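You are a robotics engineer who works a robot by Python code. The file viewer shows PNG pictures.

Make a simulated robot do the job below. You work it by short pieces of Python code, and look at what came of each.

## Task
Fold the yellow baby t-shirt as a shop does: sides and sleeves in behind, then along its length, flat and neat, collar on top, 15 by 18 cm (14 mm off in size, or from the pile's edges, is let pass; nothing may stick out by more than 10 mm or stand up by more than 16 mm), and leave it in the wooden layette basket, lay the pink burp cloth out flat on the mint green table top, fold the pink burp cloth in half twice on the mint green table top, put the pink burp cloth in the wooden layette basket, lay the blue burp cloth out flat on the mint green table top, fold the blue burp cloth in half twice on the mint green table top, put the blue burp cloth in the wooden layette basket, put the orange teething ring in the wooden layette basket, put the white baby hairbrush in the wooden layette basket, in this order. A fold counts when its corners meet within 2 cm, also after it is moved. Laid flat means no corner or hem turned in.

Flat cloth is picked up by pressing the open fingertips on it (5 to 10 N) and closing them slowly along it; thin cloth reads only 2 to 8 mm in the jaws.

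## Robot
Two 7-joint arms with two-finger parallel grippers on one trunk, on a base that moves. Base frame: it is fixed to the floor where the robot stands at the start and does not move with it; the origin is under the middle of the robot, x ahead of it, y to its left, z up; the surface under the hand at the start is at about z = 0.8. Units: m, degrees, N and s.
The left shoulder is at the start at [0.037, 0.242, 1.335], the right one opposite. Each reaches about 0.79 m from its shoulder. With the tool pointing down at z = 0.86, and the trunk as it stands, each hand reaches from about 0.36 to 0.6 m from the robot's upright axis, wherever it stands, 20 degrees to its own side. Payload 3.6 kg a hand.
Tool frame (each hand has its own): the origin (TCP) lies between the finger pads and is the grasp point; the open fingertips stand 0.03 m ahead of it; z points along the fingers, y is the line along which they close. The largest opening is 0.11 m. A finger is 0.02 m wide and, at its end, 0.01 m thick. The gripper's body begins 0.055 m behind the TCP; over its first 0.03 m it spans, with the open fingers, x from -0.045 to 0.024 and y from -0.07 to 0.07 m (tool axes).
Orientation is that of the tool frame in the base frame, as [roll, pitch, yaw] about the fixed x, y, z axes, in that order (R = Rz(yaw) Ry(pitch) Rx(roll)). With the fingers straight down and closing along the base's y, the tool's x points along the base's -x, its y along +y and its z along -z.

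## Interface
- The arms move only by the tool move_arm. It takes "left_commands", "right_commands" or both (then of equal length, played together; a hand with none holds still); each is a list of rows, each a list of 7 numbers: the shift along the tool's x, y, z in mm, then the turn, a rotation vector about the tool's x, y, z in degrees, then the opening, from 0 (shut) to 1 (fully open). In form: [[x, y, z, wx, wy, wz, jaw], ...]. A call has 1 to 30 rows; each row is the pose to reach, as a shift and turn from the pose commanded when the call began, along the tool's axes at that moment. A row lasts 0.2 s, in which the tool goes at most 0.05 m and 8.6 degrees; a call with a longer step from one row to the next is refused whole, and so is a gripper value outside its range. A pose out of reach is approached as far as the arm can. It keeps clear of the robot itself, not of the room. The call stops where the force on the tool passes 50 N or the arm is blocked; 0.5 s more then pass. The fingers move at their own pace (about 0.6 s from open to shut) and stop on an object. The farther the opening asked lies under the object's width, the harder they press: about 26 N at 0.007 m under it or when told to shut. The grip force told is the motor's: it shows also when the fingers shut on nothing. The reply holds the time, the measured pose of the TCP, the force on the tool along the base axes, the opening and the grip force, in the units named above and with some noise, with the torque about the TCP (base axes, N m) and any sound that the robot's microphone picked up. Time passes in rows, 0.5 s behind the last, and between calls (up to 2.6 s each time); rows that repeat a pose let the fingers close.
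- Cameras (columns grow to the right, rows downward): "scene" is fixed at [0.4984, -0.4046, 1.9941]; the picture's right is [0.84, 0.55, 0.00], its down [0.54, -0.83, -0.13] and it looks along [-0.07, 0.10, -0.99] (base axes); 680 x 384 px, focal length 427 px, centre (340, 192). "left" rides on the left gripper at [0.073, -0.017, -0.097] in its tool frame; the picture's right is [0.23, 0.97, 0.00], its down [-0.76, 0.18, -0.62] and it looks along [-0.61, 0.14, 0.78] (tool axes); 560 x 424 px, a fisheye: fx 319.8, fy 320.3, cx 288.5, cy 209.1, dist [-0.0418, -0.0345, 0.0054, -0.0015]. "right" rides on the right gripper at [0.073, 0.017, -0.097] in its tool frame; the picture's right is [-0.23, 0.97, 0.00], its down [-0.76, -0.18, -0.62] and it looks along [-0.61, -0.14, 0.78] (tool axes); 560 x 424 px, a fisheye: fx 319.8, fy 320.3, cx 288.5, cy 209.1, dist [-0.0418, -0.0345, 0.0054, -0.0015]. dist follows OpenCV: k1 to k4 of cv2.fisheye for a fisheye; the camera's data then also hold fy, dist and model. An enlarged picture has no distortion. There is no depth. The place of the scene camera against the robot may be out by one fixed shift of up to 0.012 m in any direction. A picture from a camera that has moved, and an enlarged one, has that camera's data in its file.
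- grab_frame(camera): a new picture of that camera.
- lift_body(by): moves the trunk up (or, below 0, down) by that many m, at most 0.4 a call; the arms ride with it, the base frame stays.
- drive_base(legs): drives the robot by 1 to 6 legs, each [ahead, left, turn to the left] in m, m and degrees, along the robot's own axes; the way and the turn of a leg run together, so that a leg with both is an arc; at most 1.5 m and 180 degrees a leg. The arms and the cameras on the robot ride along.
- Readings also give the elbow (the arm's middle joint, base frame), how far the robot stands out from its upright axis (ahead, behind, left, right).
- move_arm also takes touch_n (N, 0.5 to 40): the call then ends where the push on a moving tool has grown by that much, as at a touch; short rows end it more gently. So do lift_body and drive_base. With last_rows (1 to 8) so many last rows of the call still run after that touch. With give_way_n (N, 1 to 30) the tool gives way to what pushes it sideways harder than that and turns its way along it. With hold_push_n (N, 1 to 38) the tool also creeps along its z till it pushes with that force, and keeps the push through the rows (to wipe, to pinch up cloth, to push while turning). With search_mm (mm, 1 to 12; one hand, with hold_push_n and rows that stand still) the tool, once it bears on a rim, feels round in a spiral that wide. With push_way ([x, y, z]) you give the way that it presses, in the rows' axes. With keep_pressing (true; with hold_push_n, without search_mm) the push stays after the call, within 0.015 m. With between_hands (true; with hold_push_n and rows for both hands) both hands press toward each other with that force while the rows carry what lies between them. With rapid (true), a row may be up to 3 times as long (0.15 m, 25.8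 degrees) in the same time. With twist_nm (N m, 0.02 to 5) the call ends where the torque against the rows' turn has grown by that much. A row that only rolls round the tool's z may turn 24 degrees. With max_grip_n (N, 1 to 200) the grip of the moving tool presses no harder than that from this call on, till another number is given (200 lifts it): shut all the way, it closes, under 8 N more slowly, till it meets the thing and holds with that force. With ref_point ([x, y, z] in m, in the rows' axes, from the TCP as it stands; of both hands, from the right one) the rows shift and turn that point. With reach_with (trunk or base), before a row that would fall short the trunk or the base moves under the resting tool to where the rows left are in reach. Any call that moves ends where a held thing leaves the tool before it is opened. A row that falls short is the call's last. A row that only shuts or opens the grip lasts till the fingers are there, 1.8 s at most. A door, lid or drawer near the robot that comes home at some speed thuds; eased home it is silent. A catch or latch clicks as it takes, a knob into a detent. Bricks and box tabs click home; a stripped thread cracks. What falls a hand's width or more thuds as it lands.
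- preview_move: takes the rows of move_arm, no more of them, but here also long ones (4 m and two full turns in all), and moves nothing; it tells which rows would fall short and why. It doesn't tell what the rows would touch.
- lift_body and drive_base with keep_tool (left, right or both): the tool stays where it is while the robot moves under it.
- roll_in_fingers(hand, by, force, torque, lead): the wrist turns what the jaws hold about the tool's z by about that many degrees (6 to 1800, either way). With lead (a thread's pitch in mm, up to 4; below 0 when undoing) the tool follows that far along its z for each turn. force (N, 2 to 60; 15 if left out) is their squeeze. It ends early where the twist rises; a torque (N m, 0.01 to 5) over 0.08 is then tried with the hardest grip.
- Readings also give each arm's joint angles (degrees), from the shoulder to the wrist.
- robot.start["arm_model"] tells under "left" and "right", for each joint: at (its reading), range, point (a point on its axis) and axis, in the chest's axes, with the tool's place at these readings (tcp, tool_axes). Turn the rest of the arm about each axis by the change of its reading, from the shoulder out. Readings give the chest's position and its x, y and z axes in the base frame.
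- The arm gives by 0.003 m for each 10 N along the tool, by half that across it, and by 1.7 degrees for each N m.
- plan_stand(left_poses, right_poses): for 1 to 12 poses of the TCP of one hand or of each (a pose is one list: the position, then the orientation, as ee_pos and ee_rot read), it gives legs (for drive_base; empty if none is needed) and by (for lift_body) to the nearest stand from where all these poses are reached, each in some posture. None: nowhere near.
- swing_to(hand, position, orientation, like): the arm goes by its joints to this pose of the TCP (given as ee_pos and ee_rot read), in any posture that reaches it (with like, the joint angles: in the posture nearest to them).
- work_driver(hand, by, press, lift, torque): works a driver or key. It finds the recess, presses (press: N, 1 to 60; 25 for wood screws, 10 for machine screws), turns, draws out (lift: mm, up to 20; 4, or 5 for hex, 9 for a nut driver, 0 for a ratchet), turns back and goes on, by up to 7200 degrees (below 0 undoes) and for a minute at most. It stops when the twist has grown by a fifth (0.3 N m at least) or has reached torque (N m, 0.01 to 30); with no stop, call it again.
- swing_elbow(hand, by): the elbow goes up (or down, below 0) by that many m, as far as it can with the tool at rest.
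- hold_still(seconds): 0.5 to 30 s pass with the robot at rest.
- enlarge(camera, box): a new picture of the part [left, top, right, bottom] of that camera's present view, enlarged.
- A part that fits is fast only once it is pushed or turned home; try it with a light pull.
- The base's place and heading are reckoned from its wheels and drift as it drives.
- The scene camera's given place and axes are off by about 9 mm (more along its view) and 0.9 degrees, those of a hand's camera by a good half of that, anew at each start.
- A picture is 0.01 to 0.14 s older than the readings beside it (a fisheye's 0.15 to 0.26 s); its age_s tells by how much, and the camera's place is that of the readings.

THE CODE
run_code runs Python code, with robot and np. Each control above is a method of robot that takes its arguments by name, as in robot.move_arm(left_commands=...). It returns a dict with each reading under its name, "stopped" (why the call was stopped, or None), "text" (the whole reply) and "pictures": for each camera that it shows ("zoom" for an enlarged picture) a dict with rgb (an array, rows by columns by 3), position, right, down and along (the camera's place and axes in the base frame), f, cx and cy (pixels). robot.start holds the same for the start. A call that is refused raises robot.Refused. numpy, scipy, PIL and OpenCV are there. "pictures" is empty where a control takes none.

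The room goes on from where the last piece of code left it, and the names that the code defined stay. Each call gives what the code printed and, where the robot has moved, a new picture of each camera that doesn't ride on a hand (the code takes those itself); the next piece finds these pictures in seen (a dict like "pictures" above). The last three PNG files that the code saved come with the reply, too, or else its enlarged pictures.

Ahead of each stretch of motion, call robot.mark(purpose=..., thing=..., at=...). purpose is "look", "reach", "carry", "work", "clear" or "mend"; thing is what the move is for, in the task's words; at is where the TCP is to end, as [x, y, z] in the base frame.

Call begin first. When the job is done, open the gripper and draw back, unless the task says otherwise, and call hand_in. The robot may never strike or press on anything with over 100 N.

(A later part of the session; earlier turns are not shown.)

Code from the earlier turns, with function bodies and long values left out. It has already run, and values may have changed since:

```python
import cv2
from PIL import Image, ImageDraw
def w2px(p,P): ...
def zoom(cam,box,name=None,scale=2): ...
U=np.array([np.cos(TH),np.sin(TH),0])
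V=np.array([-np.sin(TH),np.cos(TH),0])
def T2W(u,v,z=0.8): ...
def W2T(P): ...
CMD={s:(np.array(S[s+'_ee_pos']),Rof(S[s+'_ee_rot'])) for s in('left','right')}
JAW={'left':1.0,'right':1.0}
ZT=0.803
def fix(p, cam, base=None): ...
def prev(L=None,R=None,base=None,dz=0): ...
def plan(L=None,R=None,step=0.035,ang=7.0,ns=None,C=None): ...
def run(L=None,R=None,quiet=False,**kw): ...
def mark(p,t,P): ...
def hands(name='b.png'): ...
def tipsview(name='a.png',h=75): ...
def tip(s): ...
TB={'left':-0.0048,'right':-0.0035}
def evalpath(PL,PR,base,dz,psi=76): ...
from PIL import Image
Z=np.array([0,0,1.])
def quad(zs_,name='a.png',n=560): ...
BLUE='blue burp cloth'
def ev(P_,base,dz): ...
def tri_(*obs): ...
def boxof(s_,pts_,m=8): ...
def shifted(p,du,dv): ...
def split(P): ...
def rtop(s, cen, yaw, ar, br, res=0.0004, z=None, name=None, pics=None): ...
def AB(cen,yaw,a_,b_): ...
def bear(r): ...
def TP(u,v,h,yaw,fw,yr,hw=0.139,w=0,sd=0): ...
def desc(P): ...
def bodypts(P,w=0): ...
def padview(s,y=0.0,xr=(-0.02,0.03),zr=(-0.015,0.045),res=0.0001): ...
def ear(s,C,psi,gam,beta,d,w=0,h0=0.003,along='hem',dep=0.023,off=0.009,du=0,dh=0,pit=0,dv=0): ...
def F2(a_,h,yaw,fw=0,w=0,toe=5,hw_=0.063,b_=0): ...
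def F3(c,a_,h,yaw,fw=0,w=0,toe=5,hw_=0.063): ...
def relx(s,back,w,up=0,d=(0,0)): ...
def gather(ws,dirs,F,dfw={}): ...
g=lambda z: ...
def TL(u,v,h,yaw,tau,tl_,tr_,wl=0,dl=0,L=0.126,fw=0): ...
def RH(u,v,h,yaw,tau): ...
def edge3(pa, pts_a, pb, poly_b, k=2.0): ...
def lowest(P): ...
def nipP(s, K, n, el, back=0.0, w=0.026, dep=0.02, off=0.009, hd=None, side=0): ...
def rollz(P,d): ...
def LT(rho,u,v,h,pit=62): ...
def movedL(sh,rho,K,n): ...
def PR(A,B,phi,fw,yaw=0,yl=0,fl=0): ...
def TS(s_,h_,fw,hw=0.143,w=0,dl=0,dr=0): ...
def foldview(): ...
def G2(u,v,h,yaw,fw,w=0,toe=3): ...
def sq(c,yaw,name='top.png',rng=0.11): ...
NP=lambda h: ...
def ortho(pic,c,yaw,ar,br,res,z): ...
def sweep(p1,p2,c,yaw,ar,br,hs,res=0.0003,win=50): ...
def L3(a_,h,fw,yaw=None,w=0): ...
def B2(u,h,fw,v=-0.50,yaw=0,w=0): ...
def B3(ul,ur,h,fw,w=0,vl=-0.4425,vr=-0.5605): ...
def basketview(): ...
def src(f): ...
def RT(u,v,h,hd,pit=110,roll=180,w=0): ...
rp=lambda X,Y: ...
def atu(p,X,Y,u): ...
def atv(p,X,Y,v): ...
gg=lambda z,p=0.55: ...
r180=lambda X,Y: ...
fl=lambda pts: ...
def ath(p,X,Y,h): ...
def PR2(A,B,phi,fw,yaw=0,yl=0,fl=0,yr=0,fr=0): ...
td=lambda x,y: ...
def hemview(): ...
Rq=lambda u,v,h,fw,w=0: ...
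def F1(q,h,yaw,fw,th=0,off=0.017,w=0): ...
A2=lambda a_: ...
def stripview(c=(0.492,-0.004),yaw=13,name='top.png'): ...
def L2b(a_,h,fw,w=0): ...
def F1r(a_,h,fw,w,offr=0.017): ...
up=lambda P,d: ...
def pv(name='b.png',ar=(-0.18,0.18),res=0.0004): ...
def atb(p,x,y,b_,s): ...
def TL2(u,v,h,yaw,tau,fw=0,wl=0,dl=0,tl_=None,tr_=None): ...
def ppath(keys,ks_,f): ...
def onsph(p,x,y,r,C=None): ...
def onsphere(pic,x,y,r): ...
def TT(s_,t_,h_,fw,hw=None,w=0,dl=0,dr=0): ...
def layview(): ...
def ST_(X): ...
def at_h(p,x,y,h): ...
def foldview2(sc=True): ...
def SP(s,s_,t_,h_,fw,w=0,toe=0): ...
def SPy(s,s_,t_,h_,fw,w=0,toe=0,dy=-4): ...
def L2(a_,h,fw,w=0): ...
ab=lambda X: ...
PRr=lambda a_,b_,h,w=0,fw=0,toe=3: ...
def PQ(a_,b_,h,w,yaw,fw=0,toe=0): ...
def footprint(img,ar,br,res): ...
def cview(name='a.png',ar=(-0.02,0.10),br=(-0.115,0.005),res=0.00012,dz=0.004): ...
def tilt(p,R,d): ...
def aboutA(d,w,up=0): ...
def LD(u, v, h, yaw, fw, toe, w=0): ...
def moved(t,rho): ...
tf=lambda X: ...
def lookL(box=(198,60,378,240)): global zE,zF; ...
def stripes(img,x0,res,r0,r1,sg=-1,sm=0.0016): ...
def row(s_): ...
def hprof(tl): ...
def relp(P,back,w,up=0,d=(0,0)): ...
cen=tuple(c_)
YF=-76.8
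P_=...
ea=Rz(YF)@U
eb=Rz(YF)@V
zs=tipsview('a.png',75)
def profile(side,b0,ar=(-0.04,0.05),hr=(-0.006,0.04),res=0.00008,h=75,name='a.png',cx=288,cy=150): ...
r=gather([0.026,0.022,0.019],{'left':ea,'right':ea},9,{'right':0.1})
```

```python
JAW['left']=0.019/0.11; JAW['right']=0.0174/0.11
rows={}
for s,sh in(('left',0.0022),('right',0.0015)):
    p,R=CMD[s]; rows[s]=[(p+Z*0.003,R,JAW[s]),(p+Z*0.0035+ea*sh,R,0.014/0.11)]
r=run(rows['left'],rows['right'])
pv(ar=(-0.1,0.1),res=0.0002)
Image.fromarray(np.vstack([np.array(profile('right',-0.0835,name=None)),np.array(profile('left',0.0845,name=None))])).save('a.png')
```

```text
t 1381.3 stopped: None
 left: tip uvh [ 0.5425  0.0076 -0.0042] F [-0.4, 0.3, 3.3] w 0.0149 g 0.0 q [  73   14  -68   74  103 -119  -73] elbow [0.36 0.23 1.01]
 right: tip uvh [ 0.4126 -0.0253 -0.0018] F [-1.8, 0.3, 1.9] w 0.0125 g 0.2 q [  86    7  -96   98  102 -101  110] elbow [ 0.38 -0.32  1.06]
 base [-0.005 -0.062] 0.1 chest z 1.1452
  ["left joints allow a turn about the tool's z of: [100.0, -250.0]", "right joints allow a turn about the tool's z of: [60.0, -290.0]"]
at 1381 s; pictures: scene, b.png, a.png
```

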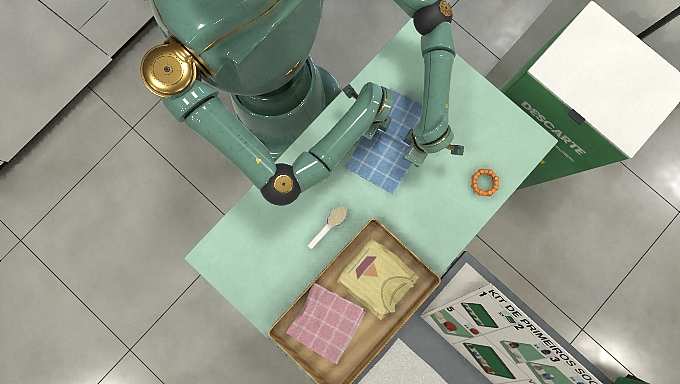

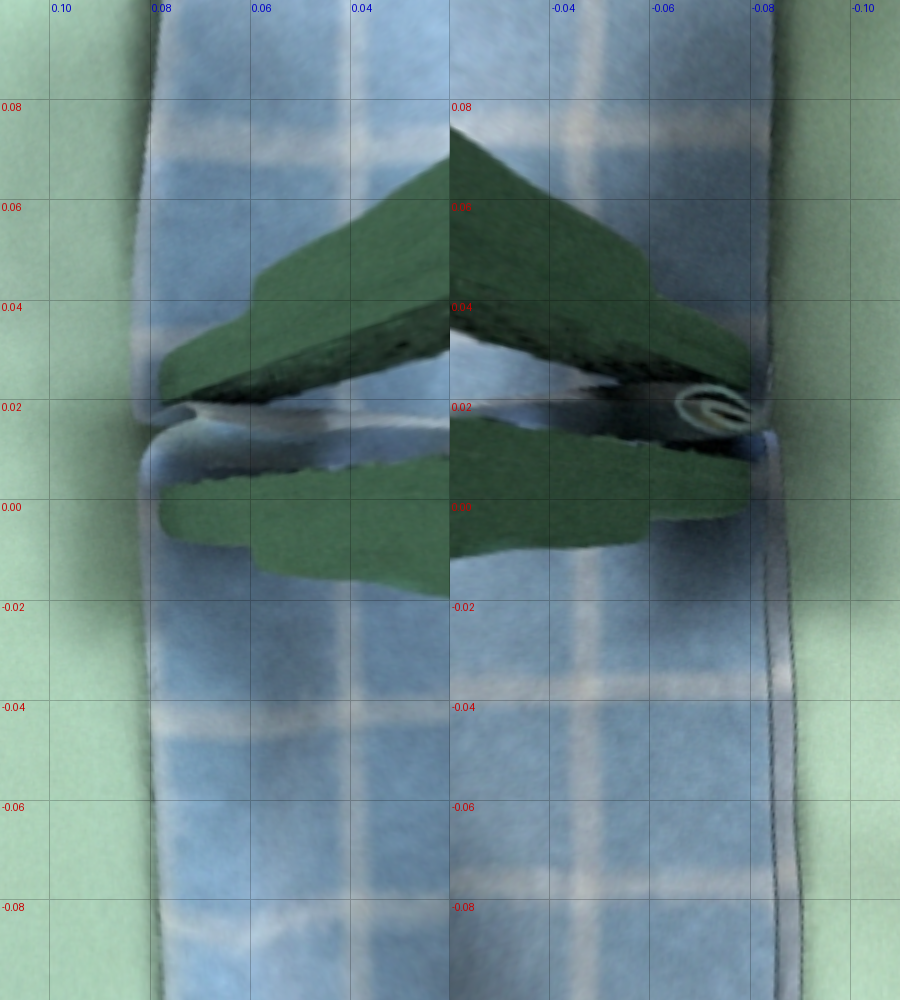

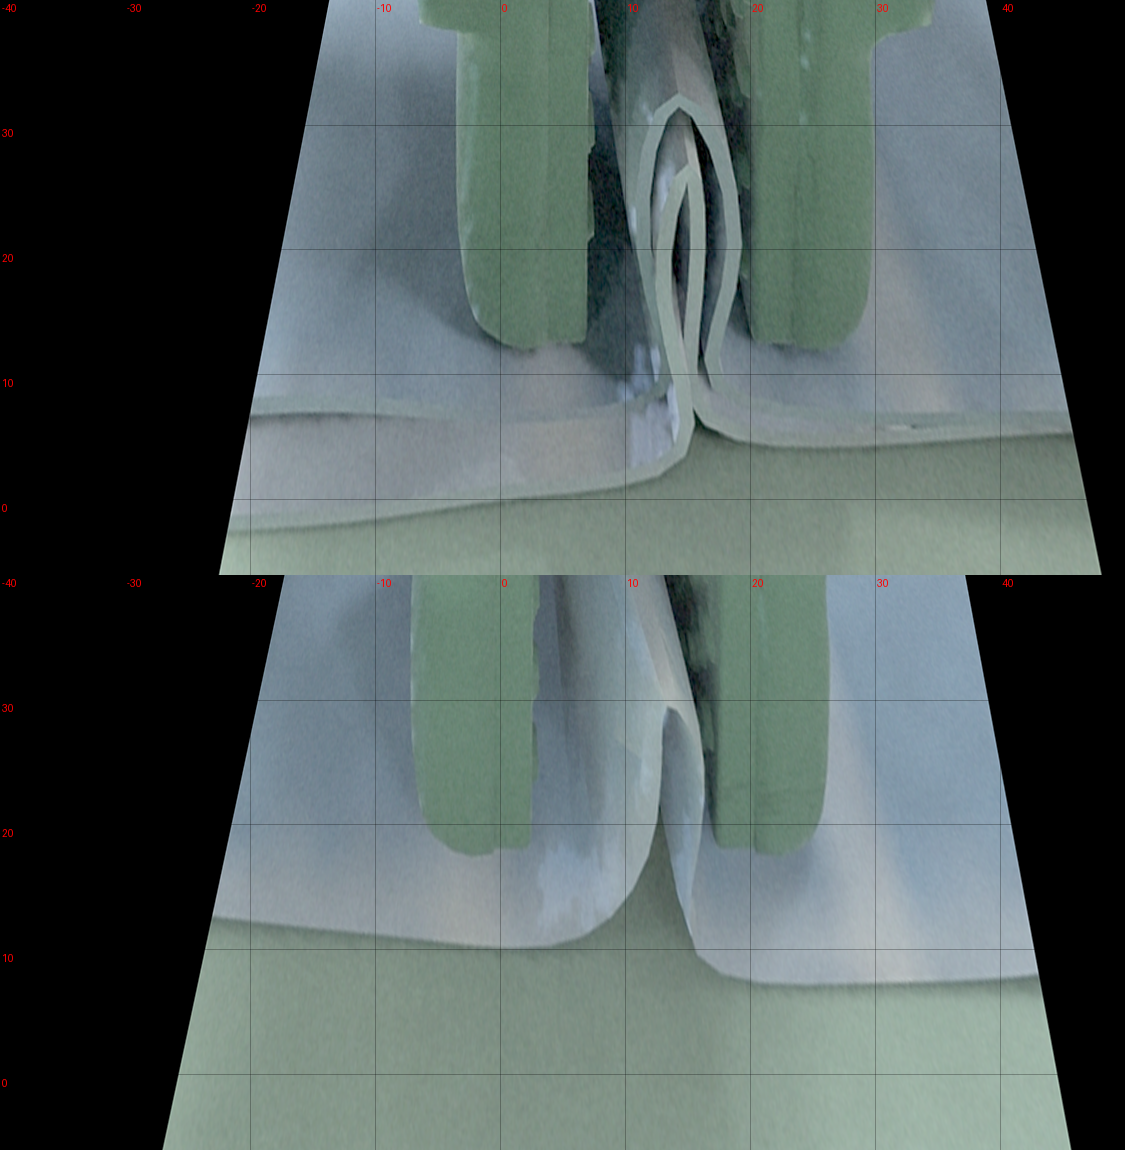

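```python
JAW['left']=0.0149/0.11; JAW['right']=0.0125/0.11
rows={}
for s,sh,up in(('left',0.0027,0.0028),('right',0.0012,0.0023)):
    p,R=CMD[s]; rows[s]=[(p+Z*up,R,JAW[s]),(p+Z*up+ea*sh*0.5,R,JAW[s]),(p+Z*up+ea*sh,R,0),(p+Z*up+ea*sh,R,0)]
r=run(rows['left'],rows['right'])
pv(ar=(-0.16,0.16),res=0.0003)
Image.fromarray(np.vstack([np.array(profile('right',-0.0835,name=None)),np.array(profile('left',0.0845,name=None))])).save('a.png')
```

```text
t 1382.6 stopped: None
 left: tip uvh [ 0.5429  0.0051 -0.0018] F [-0.1, 0.4, 0.2] w 0.0047 g 7.6 q [  73   13  -68   74  103 -119  -72] elbow [0.36 0.23 1.01]
 right: tip uvh [ 0.4127 -0.0264  0.0007] F [-1.6, 0.0, 1.0] w 0.005 g 25.6 q [  86    8  -96   98  102 -101  111] elbow [ 0.38 -0.32  1.06]
 base [-0.005 -0.062] 0.1 chest z 1.1452
  ["left joints allow a turn about the tool's z of: [100.0, -250.0]", "right joints allow a turn about the tool's z of: [60.0, -290.0]"]
at 1383 s; pictures: scene, b.png, a.png
```

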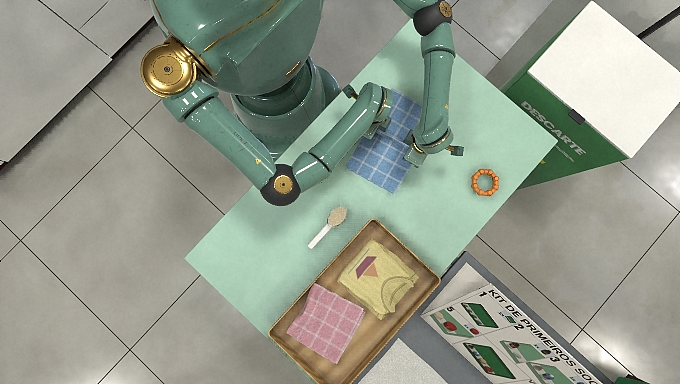

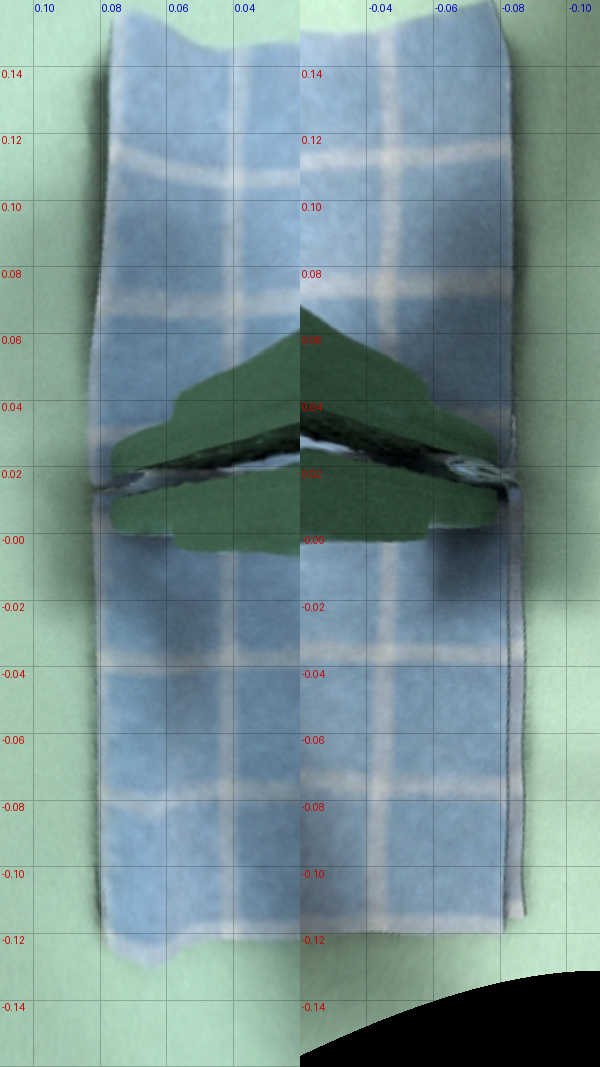

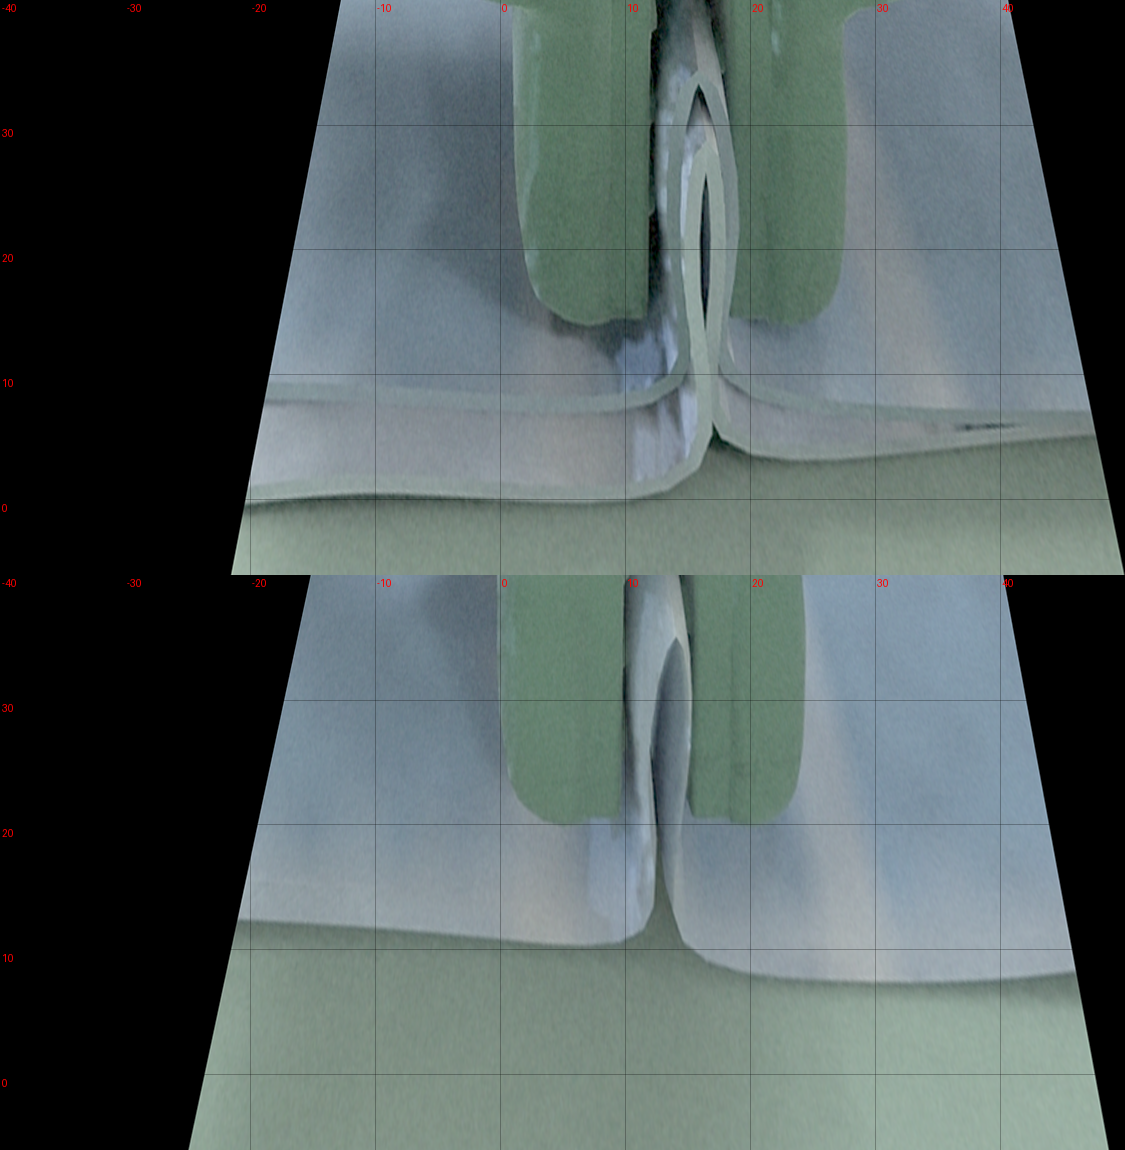

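```python
JAW['left']=JAW['right']=0.0
tl,tr=tip('left'),tip('right'); cc=(tl[:2]+tr[:2])/2; dv=tl[:2]-tr[:2]; hw2=np.linalg.norm(dv)/2-0.0003; y0=np.degrees(np.arctan2(-dv[0],dv[1])); print(cc,hw2,y0,JAW)
YL=-62; c2=(0.535,-0.075)
def L2(a_,h,fw,w=0): q=AB(c2,YL,a_,0); return G2(q[0],q[1],h,YL,fw,w)
P=[G2(cc[0],cc[1],0.016,y0,0),G2(cc[0],cc[1],0.06,y0,0),G2(cc[0]+0.012,cc[1]-0.01,0.122,y0+4,3),G2(cc[0]+0.035,cc[1]-0.04,0.156,y0+10,7),L2(0.022,0.165,10)]
a,b=plan(*split(P),step=0.02,ang=5.5); t=prev(a,b); print(len(a),t,evalpath(a,b,None,0),[td(x,y) for x,y in zip(a,b)])
if t.startswith('every'):
    mark('work',BLUE,P[-1][0][0]); r=run(a,b)
    P_=hands('b.png'); zs=[zoom('left',[170,20,350,200]),zoom('right',[230,10,410,190])]
    for z in zs: z['rgb']=gg(z,0.65)
    quad(zs,'a.png',700)
```

```text
[ 0.4778 -0.0107] 0.06670205211829944 -76.3910363667543 {'left': 0.0, 'right': 0.0}
14 every row is in reach (29, np.float64(0.032), 57, np.float64(0.123)) [0.133, 0.133, 0.133, 0.133, 0.133, 0.133, 0.133, 0.133, 0.133, 0.133, 0.133, 0.133, 0.133, 0.133]
t 1385.9 stopped: None
 left: tip uvh [ 0.6038 -0.0641  0.1599] F [-0.3, 0.7, 0.1] w 0.0047 g 7.5 q [  92    3  -64   57  114 -120  -61] elbow [0.39 0.17 1.11]
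 right: tip uvh [ 0.4871 -0.1253  0.1614] F [-1.6, 0.1, 0.5] w 0.005 g 25.9 q [ 106   19  -90  100  128 -121   94] elbow [ 0.38 -0.37  1.17]
 base [-0.005 -0.062] 0.1 chest z 1.146
  ["left joints allow a turn about the tool's z of: [120.0, -260.0]", "right joints allow a turn about the tool's z of: [130.0, -290.0]"]
at 1387 s; pictures: scene, b.png, a.png
```

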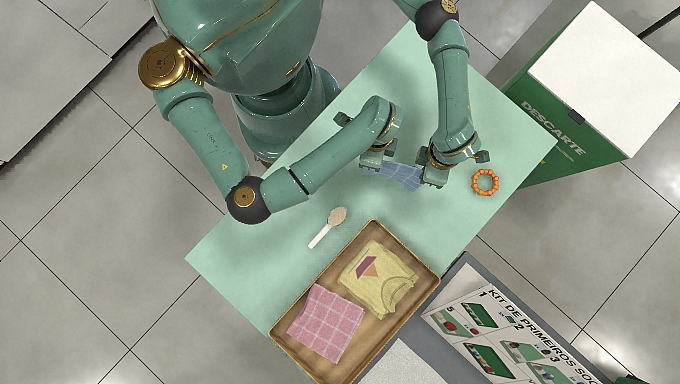

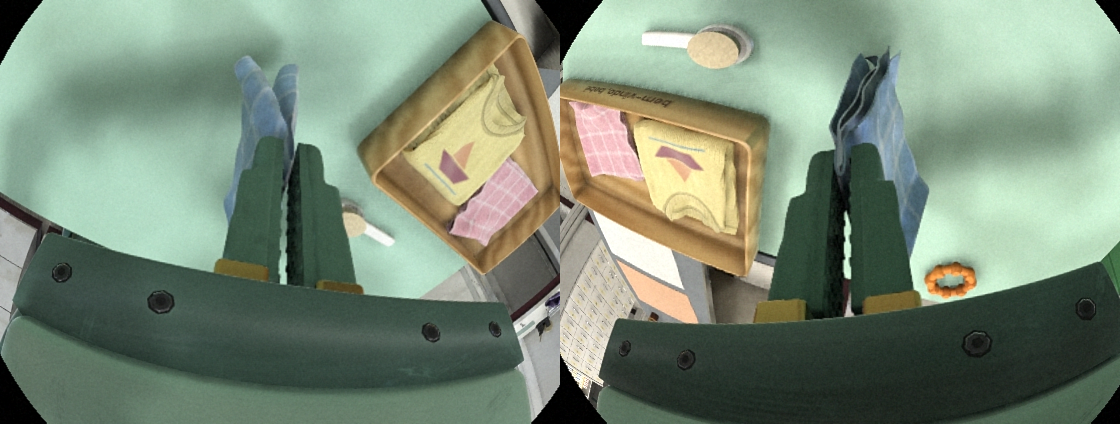

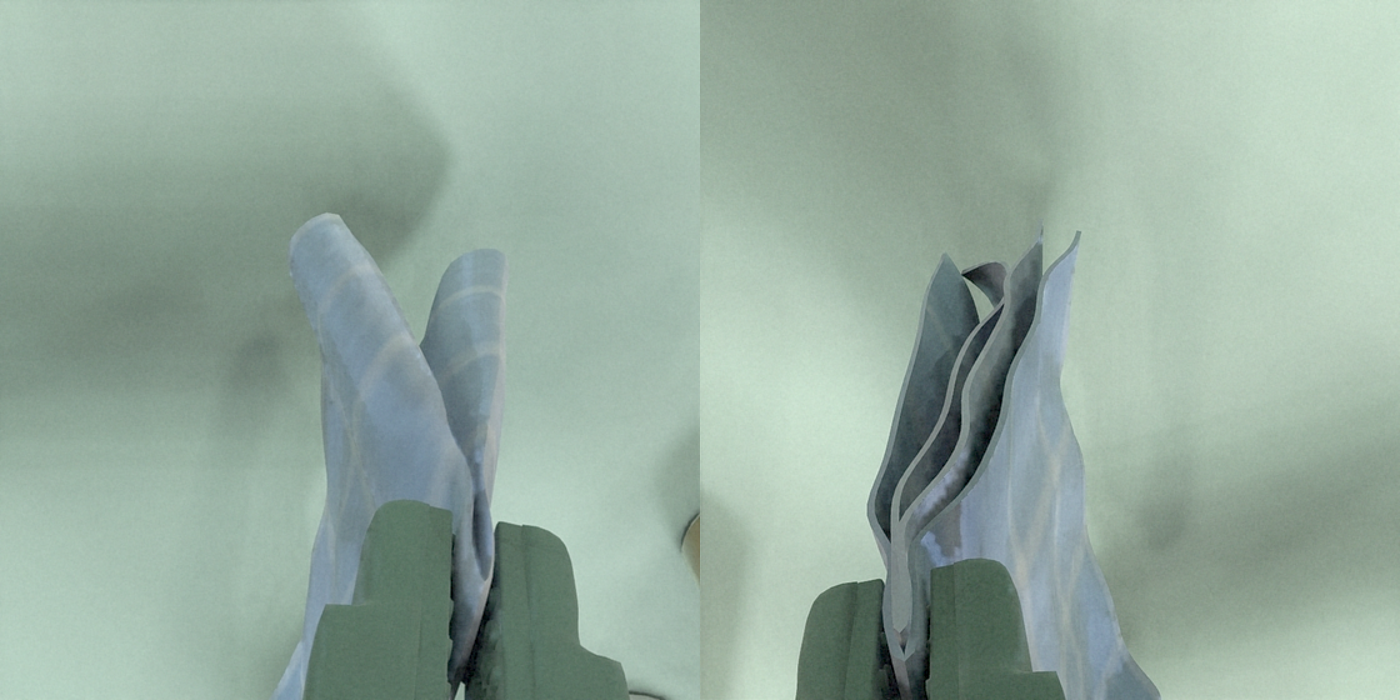

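```python
LAY=[L2(*x) for x in((0.018,0.147,16),(0.002,0.135,20),(-0.026,0.126,22),(-0.056,0.113,22),(-0.085,0.094,20))]
LAY2=[L2(*x) for x in((-0.118,0.066,18),(-0.147,0.037,16),(-0.164,0.019,15),(-0.172,0.012,15))]
a,b=plan(*split(LAY),ns=[2,2,2,2,2]); t=prev(a,b); print(t,evalpath(a,b,None,0),ev(LAY2,None,0))
if t.startswith('every'):
    mark('work',BLUE,LAY2[-1][0][0]); r=run(a,b); P_=hands('b.png')
    zs=[zoom('left',[270,30,440,200]),zoom('right',[140,30,310,200])]
    for z in zs: z['rgb']=gg(z,0.7)
    quad(zs,'a.png',700); sq(AB(c2,YL,-0.07,0),YL)
```

```text
every row is in reach (20, np.float64(0.031), 62, np.float64(0.129)) (9.0, 0.032, 81.0, 0.124)
t 1389.6 stopped: None
 left: tip uvh [0.5544 0.0315 0.0887] F [-0.8, -0.2, 0.1] w 0.0046 g 7.5 q [  73   30  -58   93  106 -106  -65] elbow [0.34 0.31 1.02]
 right: tip uvh [ 0.4354 -0.0311  0.0903] F [-0.6, 0.7, 0.5] w 0.005 g 25.8 q [ 104   -4 -100   93  122 -119  108] elbow [ 0.39 -0.26  1.15]
 base [-0.005 -0.062] 0.1 chest z 1.1454
  ["left joints allow a turn about the tool's z of: [110.0, -240.0]", "right joints allow a turn about the tool's z of: [90.0, -300.0]"]
at 1390 s; pictures: scene, b.png, a.png, top.png
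```

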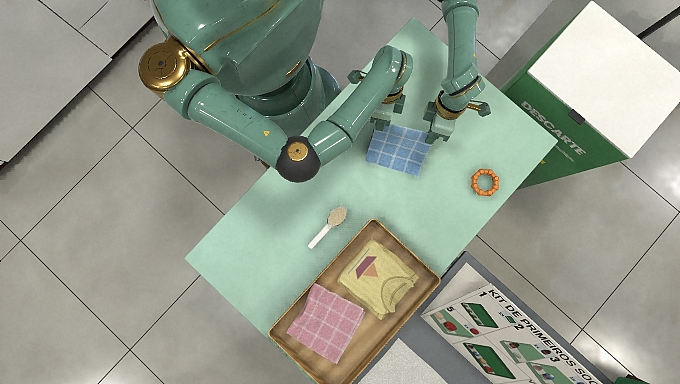

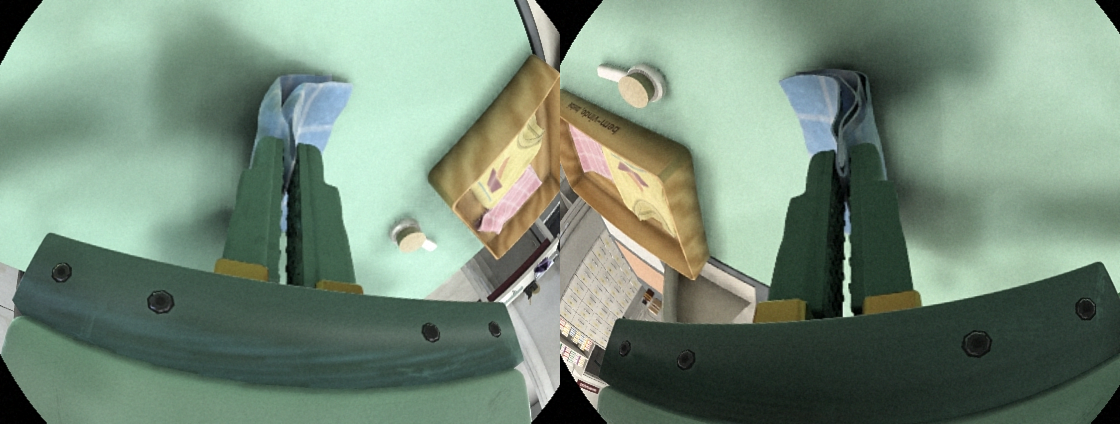

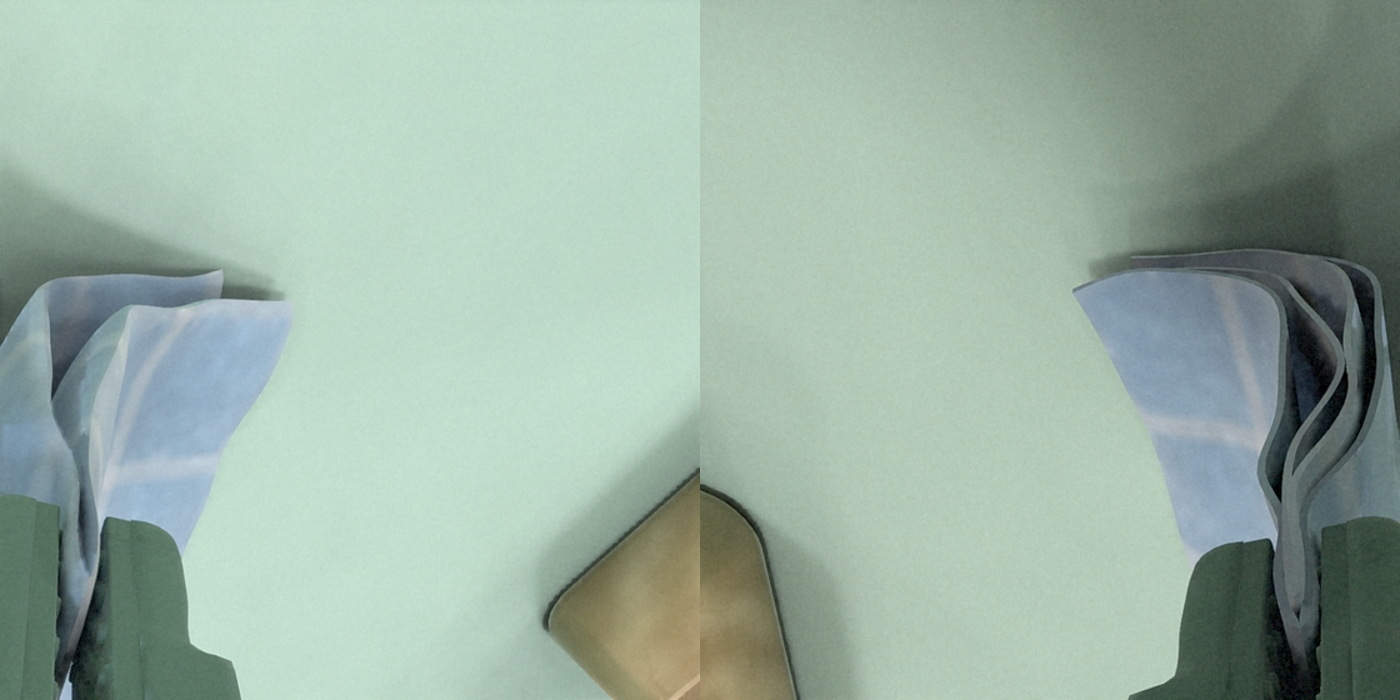

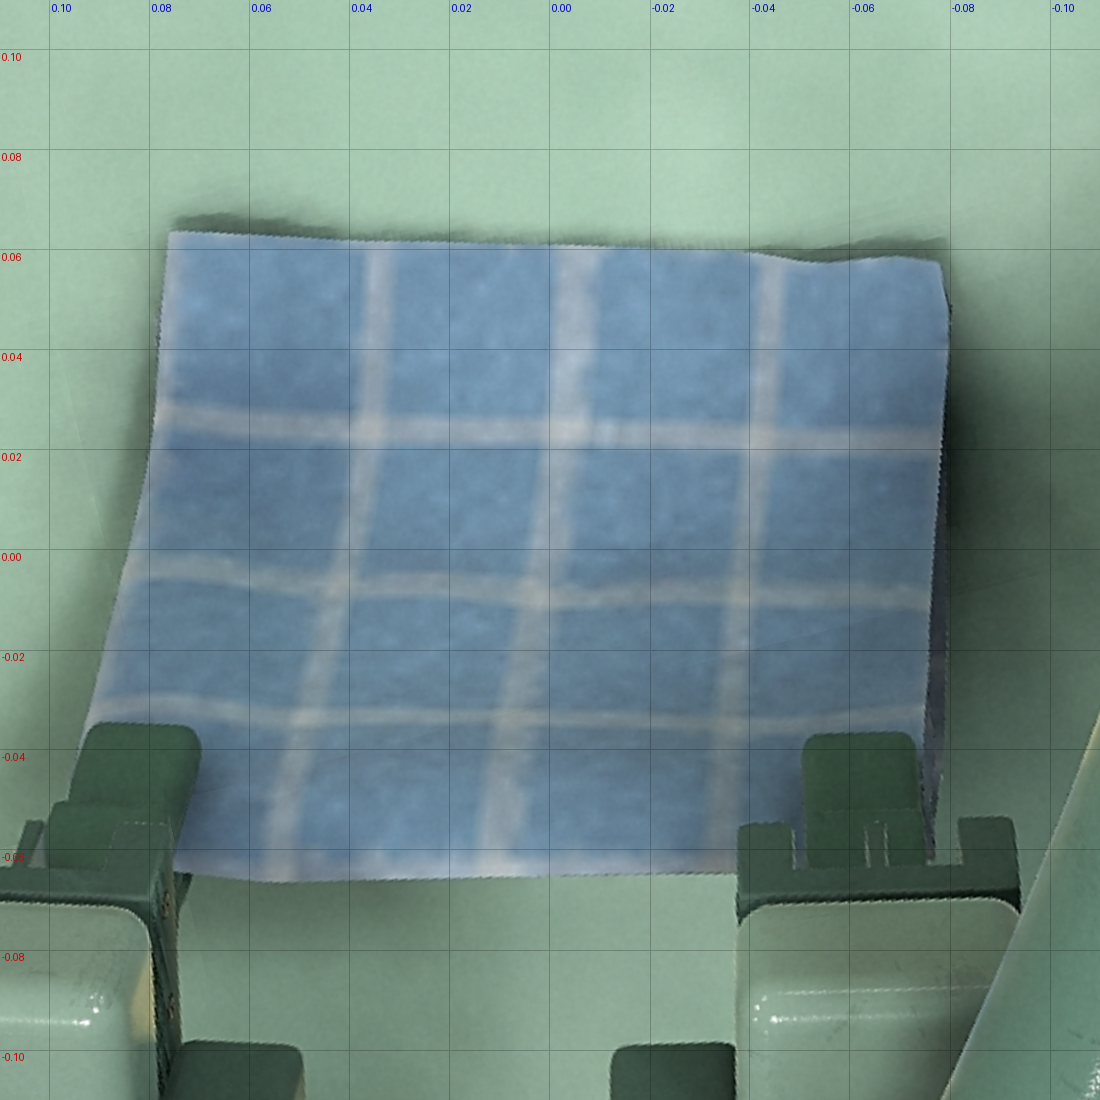

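```python
eA=np.array([np.cos(np.radians(YL)),np.sin(np.radians(YL))]); eB=np.array([-eA[1],eA[0]]); cq=np.array(AB(c2,YL,-0.07,0))
ab=lambda X:np.round([(np.asarray(X)[:2]-cq)@eA,(np.asarray(X)[:2]-cq)@eB,X[2]],4)
zR=fix(zoom('right',[212,52,272,112]),'right',P_['right']); Image.fromarray(gg(zR,0.75)).resize((840,840),Image.LANCZOS).save('a.png')
zL=fix(zoom('left',[295,50,365,120]),'left',P_['left']); Image.fromarray(gg(zL,0.75)).resize((840,840),Image.LANCZOS).save('b.png')
bs=robot.grab_frame(camera='scene')['pictures']['scene']
zS=shifted(fix(zoom('scene',[356,148,384,170]),'scene',bs),0.009,-0.003); Image.fromarray(gg(zS,0.9)).resize((1360,768),Image.LANCZOS).save('top.png')
print(ab(tip('left')),ab(tip('right')),ab(W2T(zR['position'])-[0,0,ZT]))
```

```text
[-0.015   0.0671  0.0887] [-0.0156 -0.0673  0.0903] [-0.0705 -0.1433  0.1936]
at 1390 s; pictures: a.png, b.png, top.png
```

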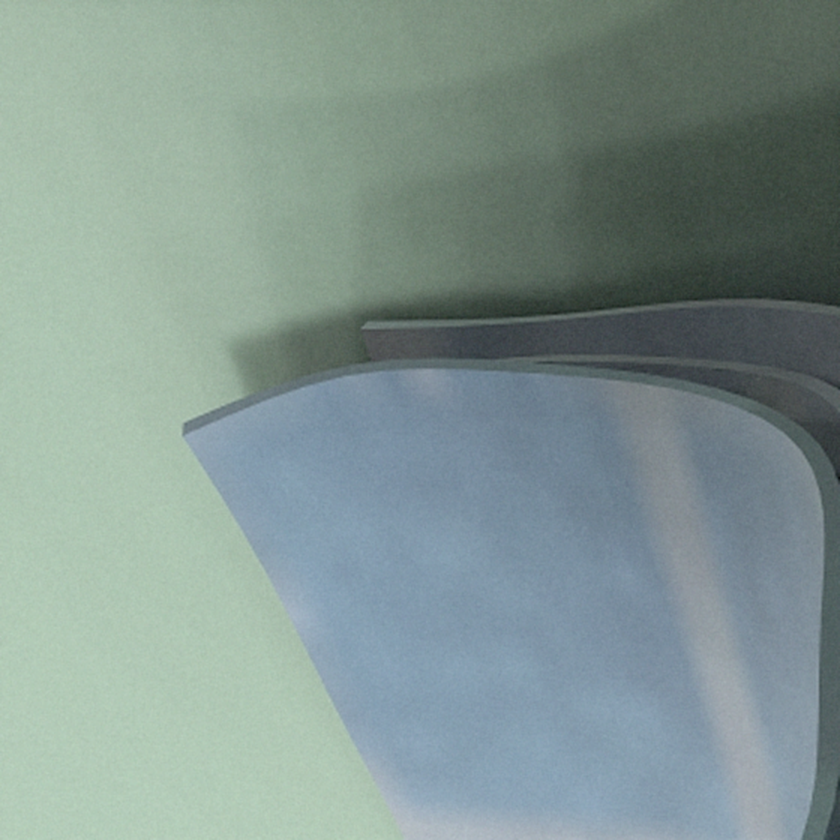

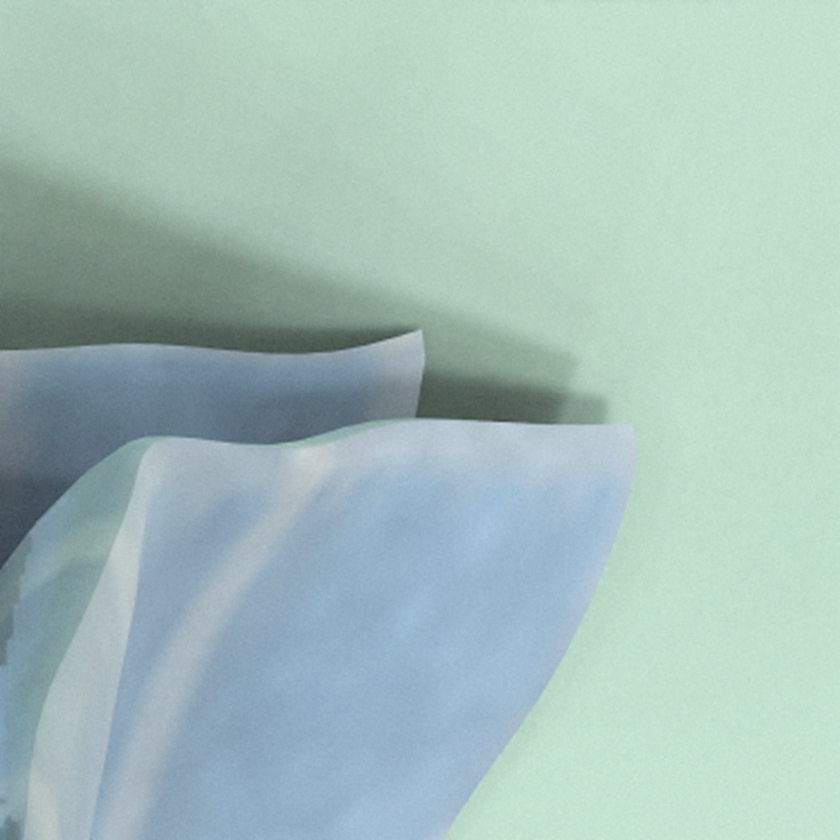

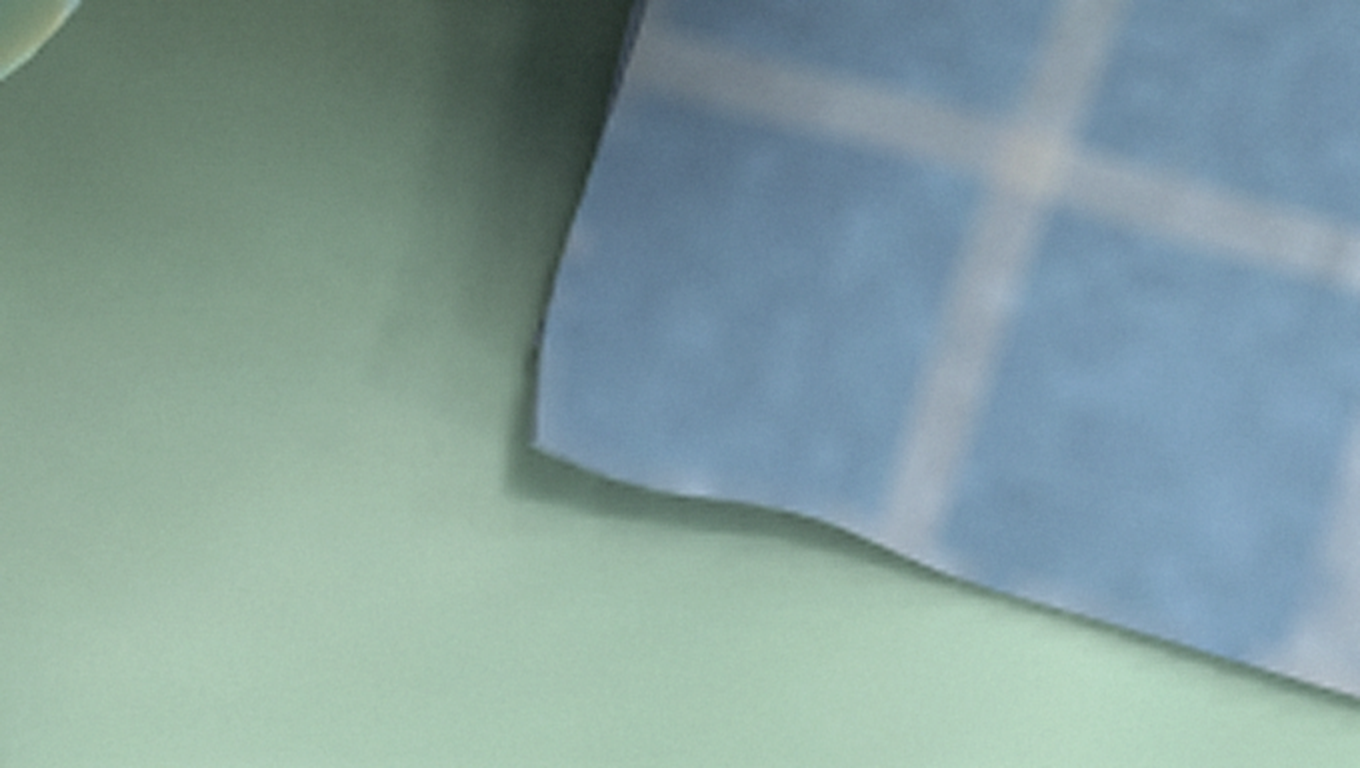

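```python
X,e=tri_((zS,533/2,443/2),(zR,184/1.5,428/1.5)); print('fo',ab(X),e)
for h in(-0.002,0.0,0.002): print(h,'ri',ab(at_h(zR,363/1.5,324/1.5,h)),'Lbottom',ab(at_h(zL,422/1.5,330/1.5,h)))
for h in(0.002,0.005,0.008): print(h,'Ltop',ab(at_h(zL,635/1.5,427/1.5,h)))
```

```text
fo [ 0.0605 -0.0807  0.0126] 0.0031
-0.002 ri [ 0.0548 -0.0843 -0.002 ] Lbottom [ 0.0484  0.082  -0.002 ]
0.0 ri [ 0.0535 -0.0849  0.    ] Lbottom [0.0472 0.0826 0.    ]
0.002 ri [ 0.0522 -0.0855  0.002 ] Lbottom [0.046  0.0833 0.002 ]
0.002 Ltop [0.0663 0.0784 0.002 ]
0.005 Ltop [0.0642 0.0794 0.005 ]
0.008 Ltop [0.0621 0.0804 0.008 ]
at 1390 s; pictures: none, as the robot has not moved
```

```python
LAY2=[L2(*x) for x in((-0.112,0.08,24),(-0.136,0.063,25),(-0.153,0.045,24))]
a,b=plan(*split(LAY2),ns=[2,2,2]); t=prev(a,b); print(t,evalpath(a,b,None,0),ev([L2(-0.172,0.012,18)],None,0),ev([L2(-0.172,0.014,25)],None,0))
def cornerview(c,yaw,name='a.png',ar=(0.02,0.10)):
    A_=rtop('left',tuple(c),yaw,ar,(0.04,0.11),0.00011,z=ZT+TB['left']+0.005,pics=[fix(zoom('left',boxof('left',c,yaw,np.mean(ar),0.078)),'left',P_['left'])])
    B_=rtop('right',tuple(c),yaw,ar,(-0.11,-0.04),0.00011,z=ZT+TB['right']+0.005,pics=[fix(zoom('right',boxof('right',c,yaw,np.mean(ar),-0.078)),'right',P_['right'])])
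    Image.fromarray(np.hstack([gg({'rgb':A_},0.8),gg({'rgb':B_},0.8)])).save(name)
def boxof(s,c,yaw,a_,b_,r=48,z=0.0):
    q=AB(c,yaw,a_,b_); x,y=w2px(P_[s],T2W(q[0],q[1],ZT+z)); x=int(np.clip(x,r,560-r)); y=int(np.clip(y,r,424-r)); return [x-r,y-r,x+r,y+r]
if t.startswith('every'):
    r=run(a,b); P_=hands('b.png'); cq=np.array(AB(c2,YL,-0.10,0)); cornerview(cq,YL); sq(cq,YL)
```

```text
every row is in reach (7, np.float64(0.032), 80, np.float64(0.118)) (7.0, 0.032, 79.0, 0.123) (3.0, 0.032, 74.0, 0.122)
t 1391.5 stopped: None
 left: tip uvh [0.5216 0.0919 0.0404] F [-0.1, 0.1, 0.2] w 0.0046 g 7.3 q [ 59  41 -51 103 100 -97 -75] elbow [0.28 0.37 0.99]
 right: tip uvh [0.4045 0.0289 0.0416] F [-1.7, 0.1, 0.0] w 0.0049 g 26.5 q [  98  -19 -106   80  120 -120  112] elbow [ 0.37 -0.18  1.12]
 base [-0.005 -0.062] 0.1 chest z 1.1453
  ["left joints allow a turn about the tool's z of: [100.0, -250.0]", "right joints allow a turn about the tool's z of: [70.0, -300.0]"]
at 1391 s; pictures: scene, b.png, a.png, top.png
```

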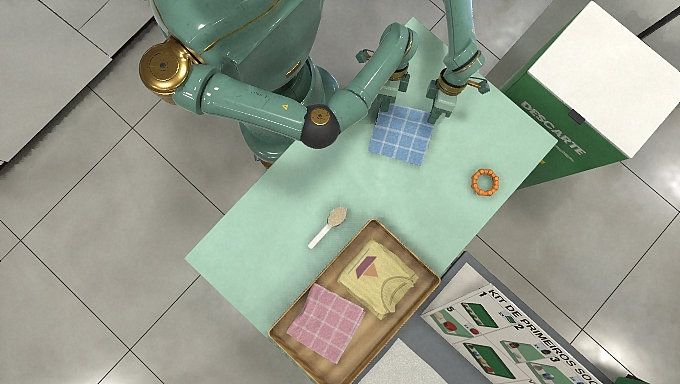

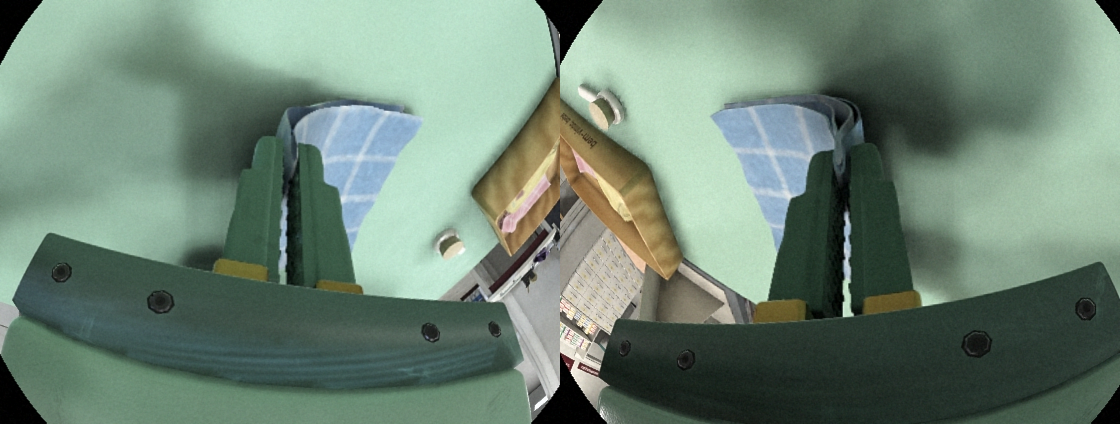

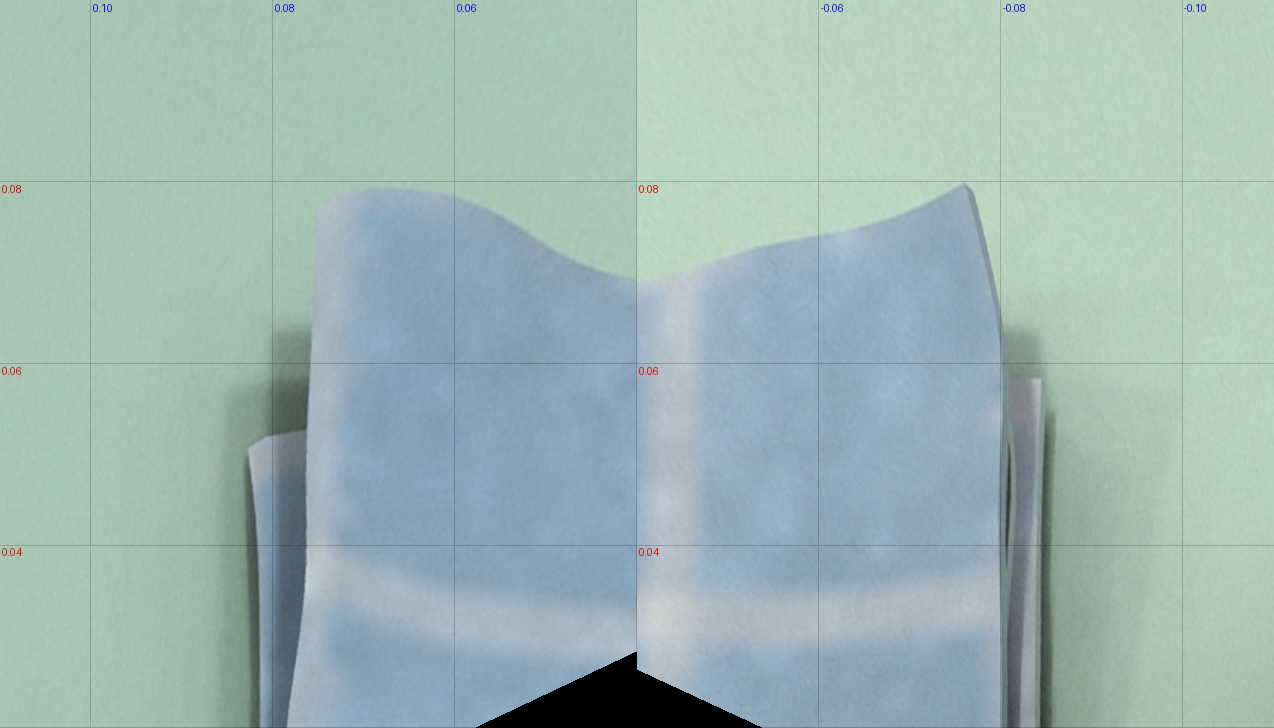

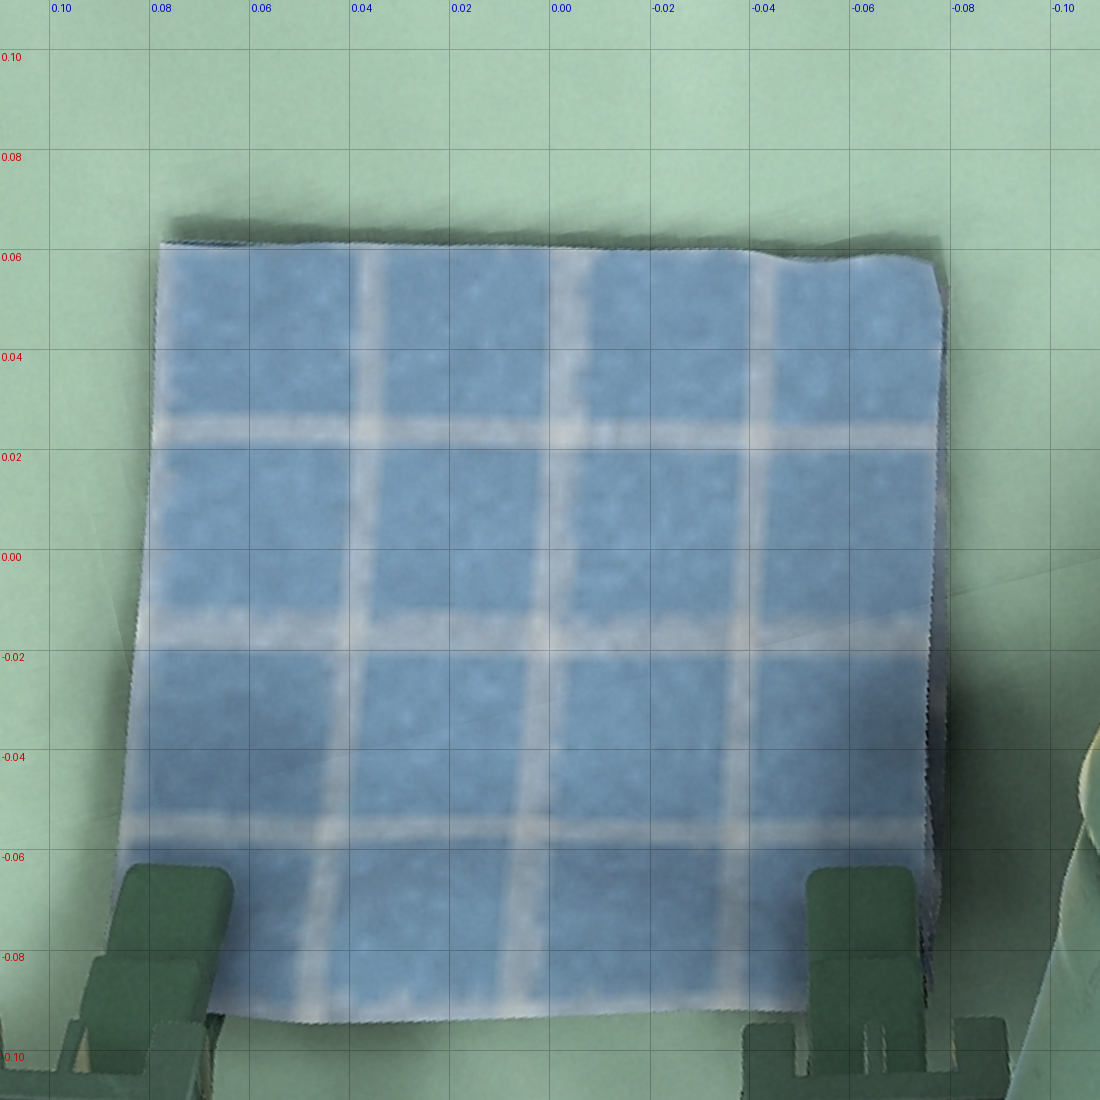

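```python
LAY3=[L2(*x) for x in((-0.166,0.026,21),(-0.173,0.012,17))]
a,b=plan(*split(LAY3),ns=[2,2]); t=prev(a,b); print(t,evalpath(a,b,None,0))
if t.startswith('every'):
    r=run(a,b); P_=hands('b.png'); cq=np.array(AB(c2,YL,-0.115,0)); cornerview(cq,YL); sq(cq,YL)
```

```text
every row is in reach (6, np.float64(0.032), 79, np.float64(0.12))
t 1392.6 stopped: None
 left: tip uvh [0.5128 0.1094 0.0076] F [-0.2, 0.1, 0.3] w 0.0046 g 7.6 q [  59   41  -55  101   99 -101  -72] elbow [0.28 0.37 0.99]
 right: tip uvh [0.3952 0.0462 0.0092] F [-1.5, 0.3, 1.0] w 0.005 g 25.6 q [  91  -17 -104   80  112 -113  108] elbow [ 0.37 -0.19  1.09]
 base [-0.005 -0.062] 0.1 chest z 1.1453
  ["left joints allow a turn about the tool's z of: [100.0, -240.0]", "right joints allow a turn about the tool's z of: [70.0, -290.0]"]
at 1393 s; pictures: scene, b.png, a.png, top.png
```

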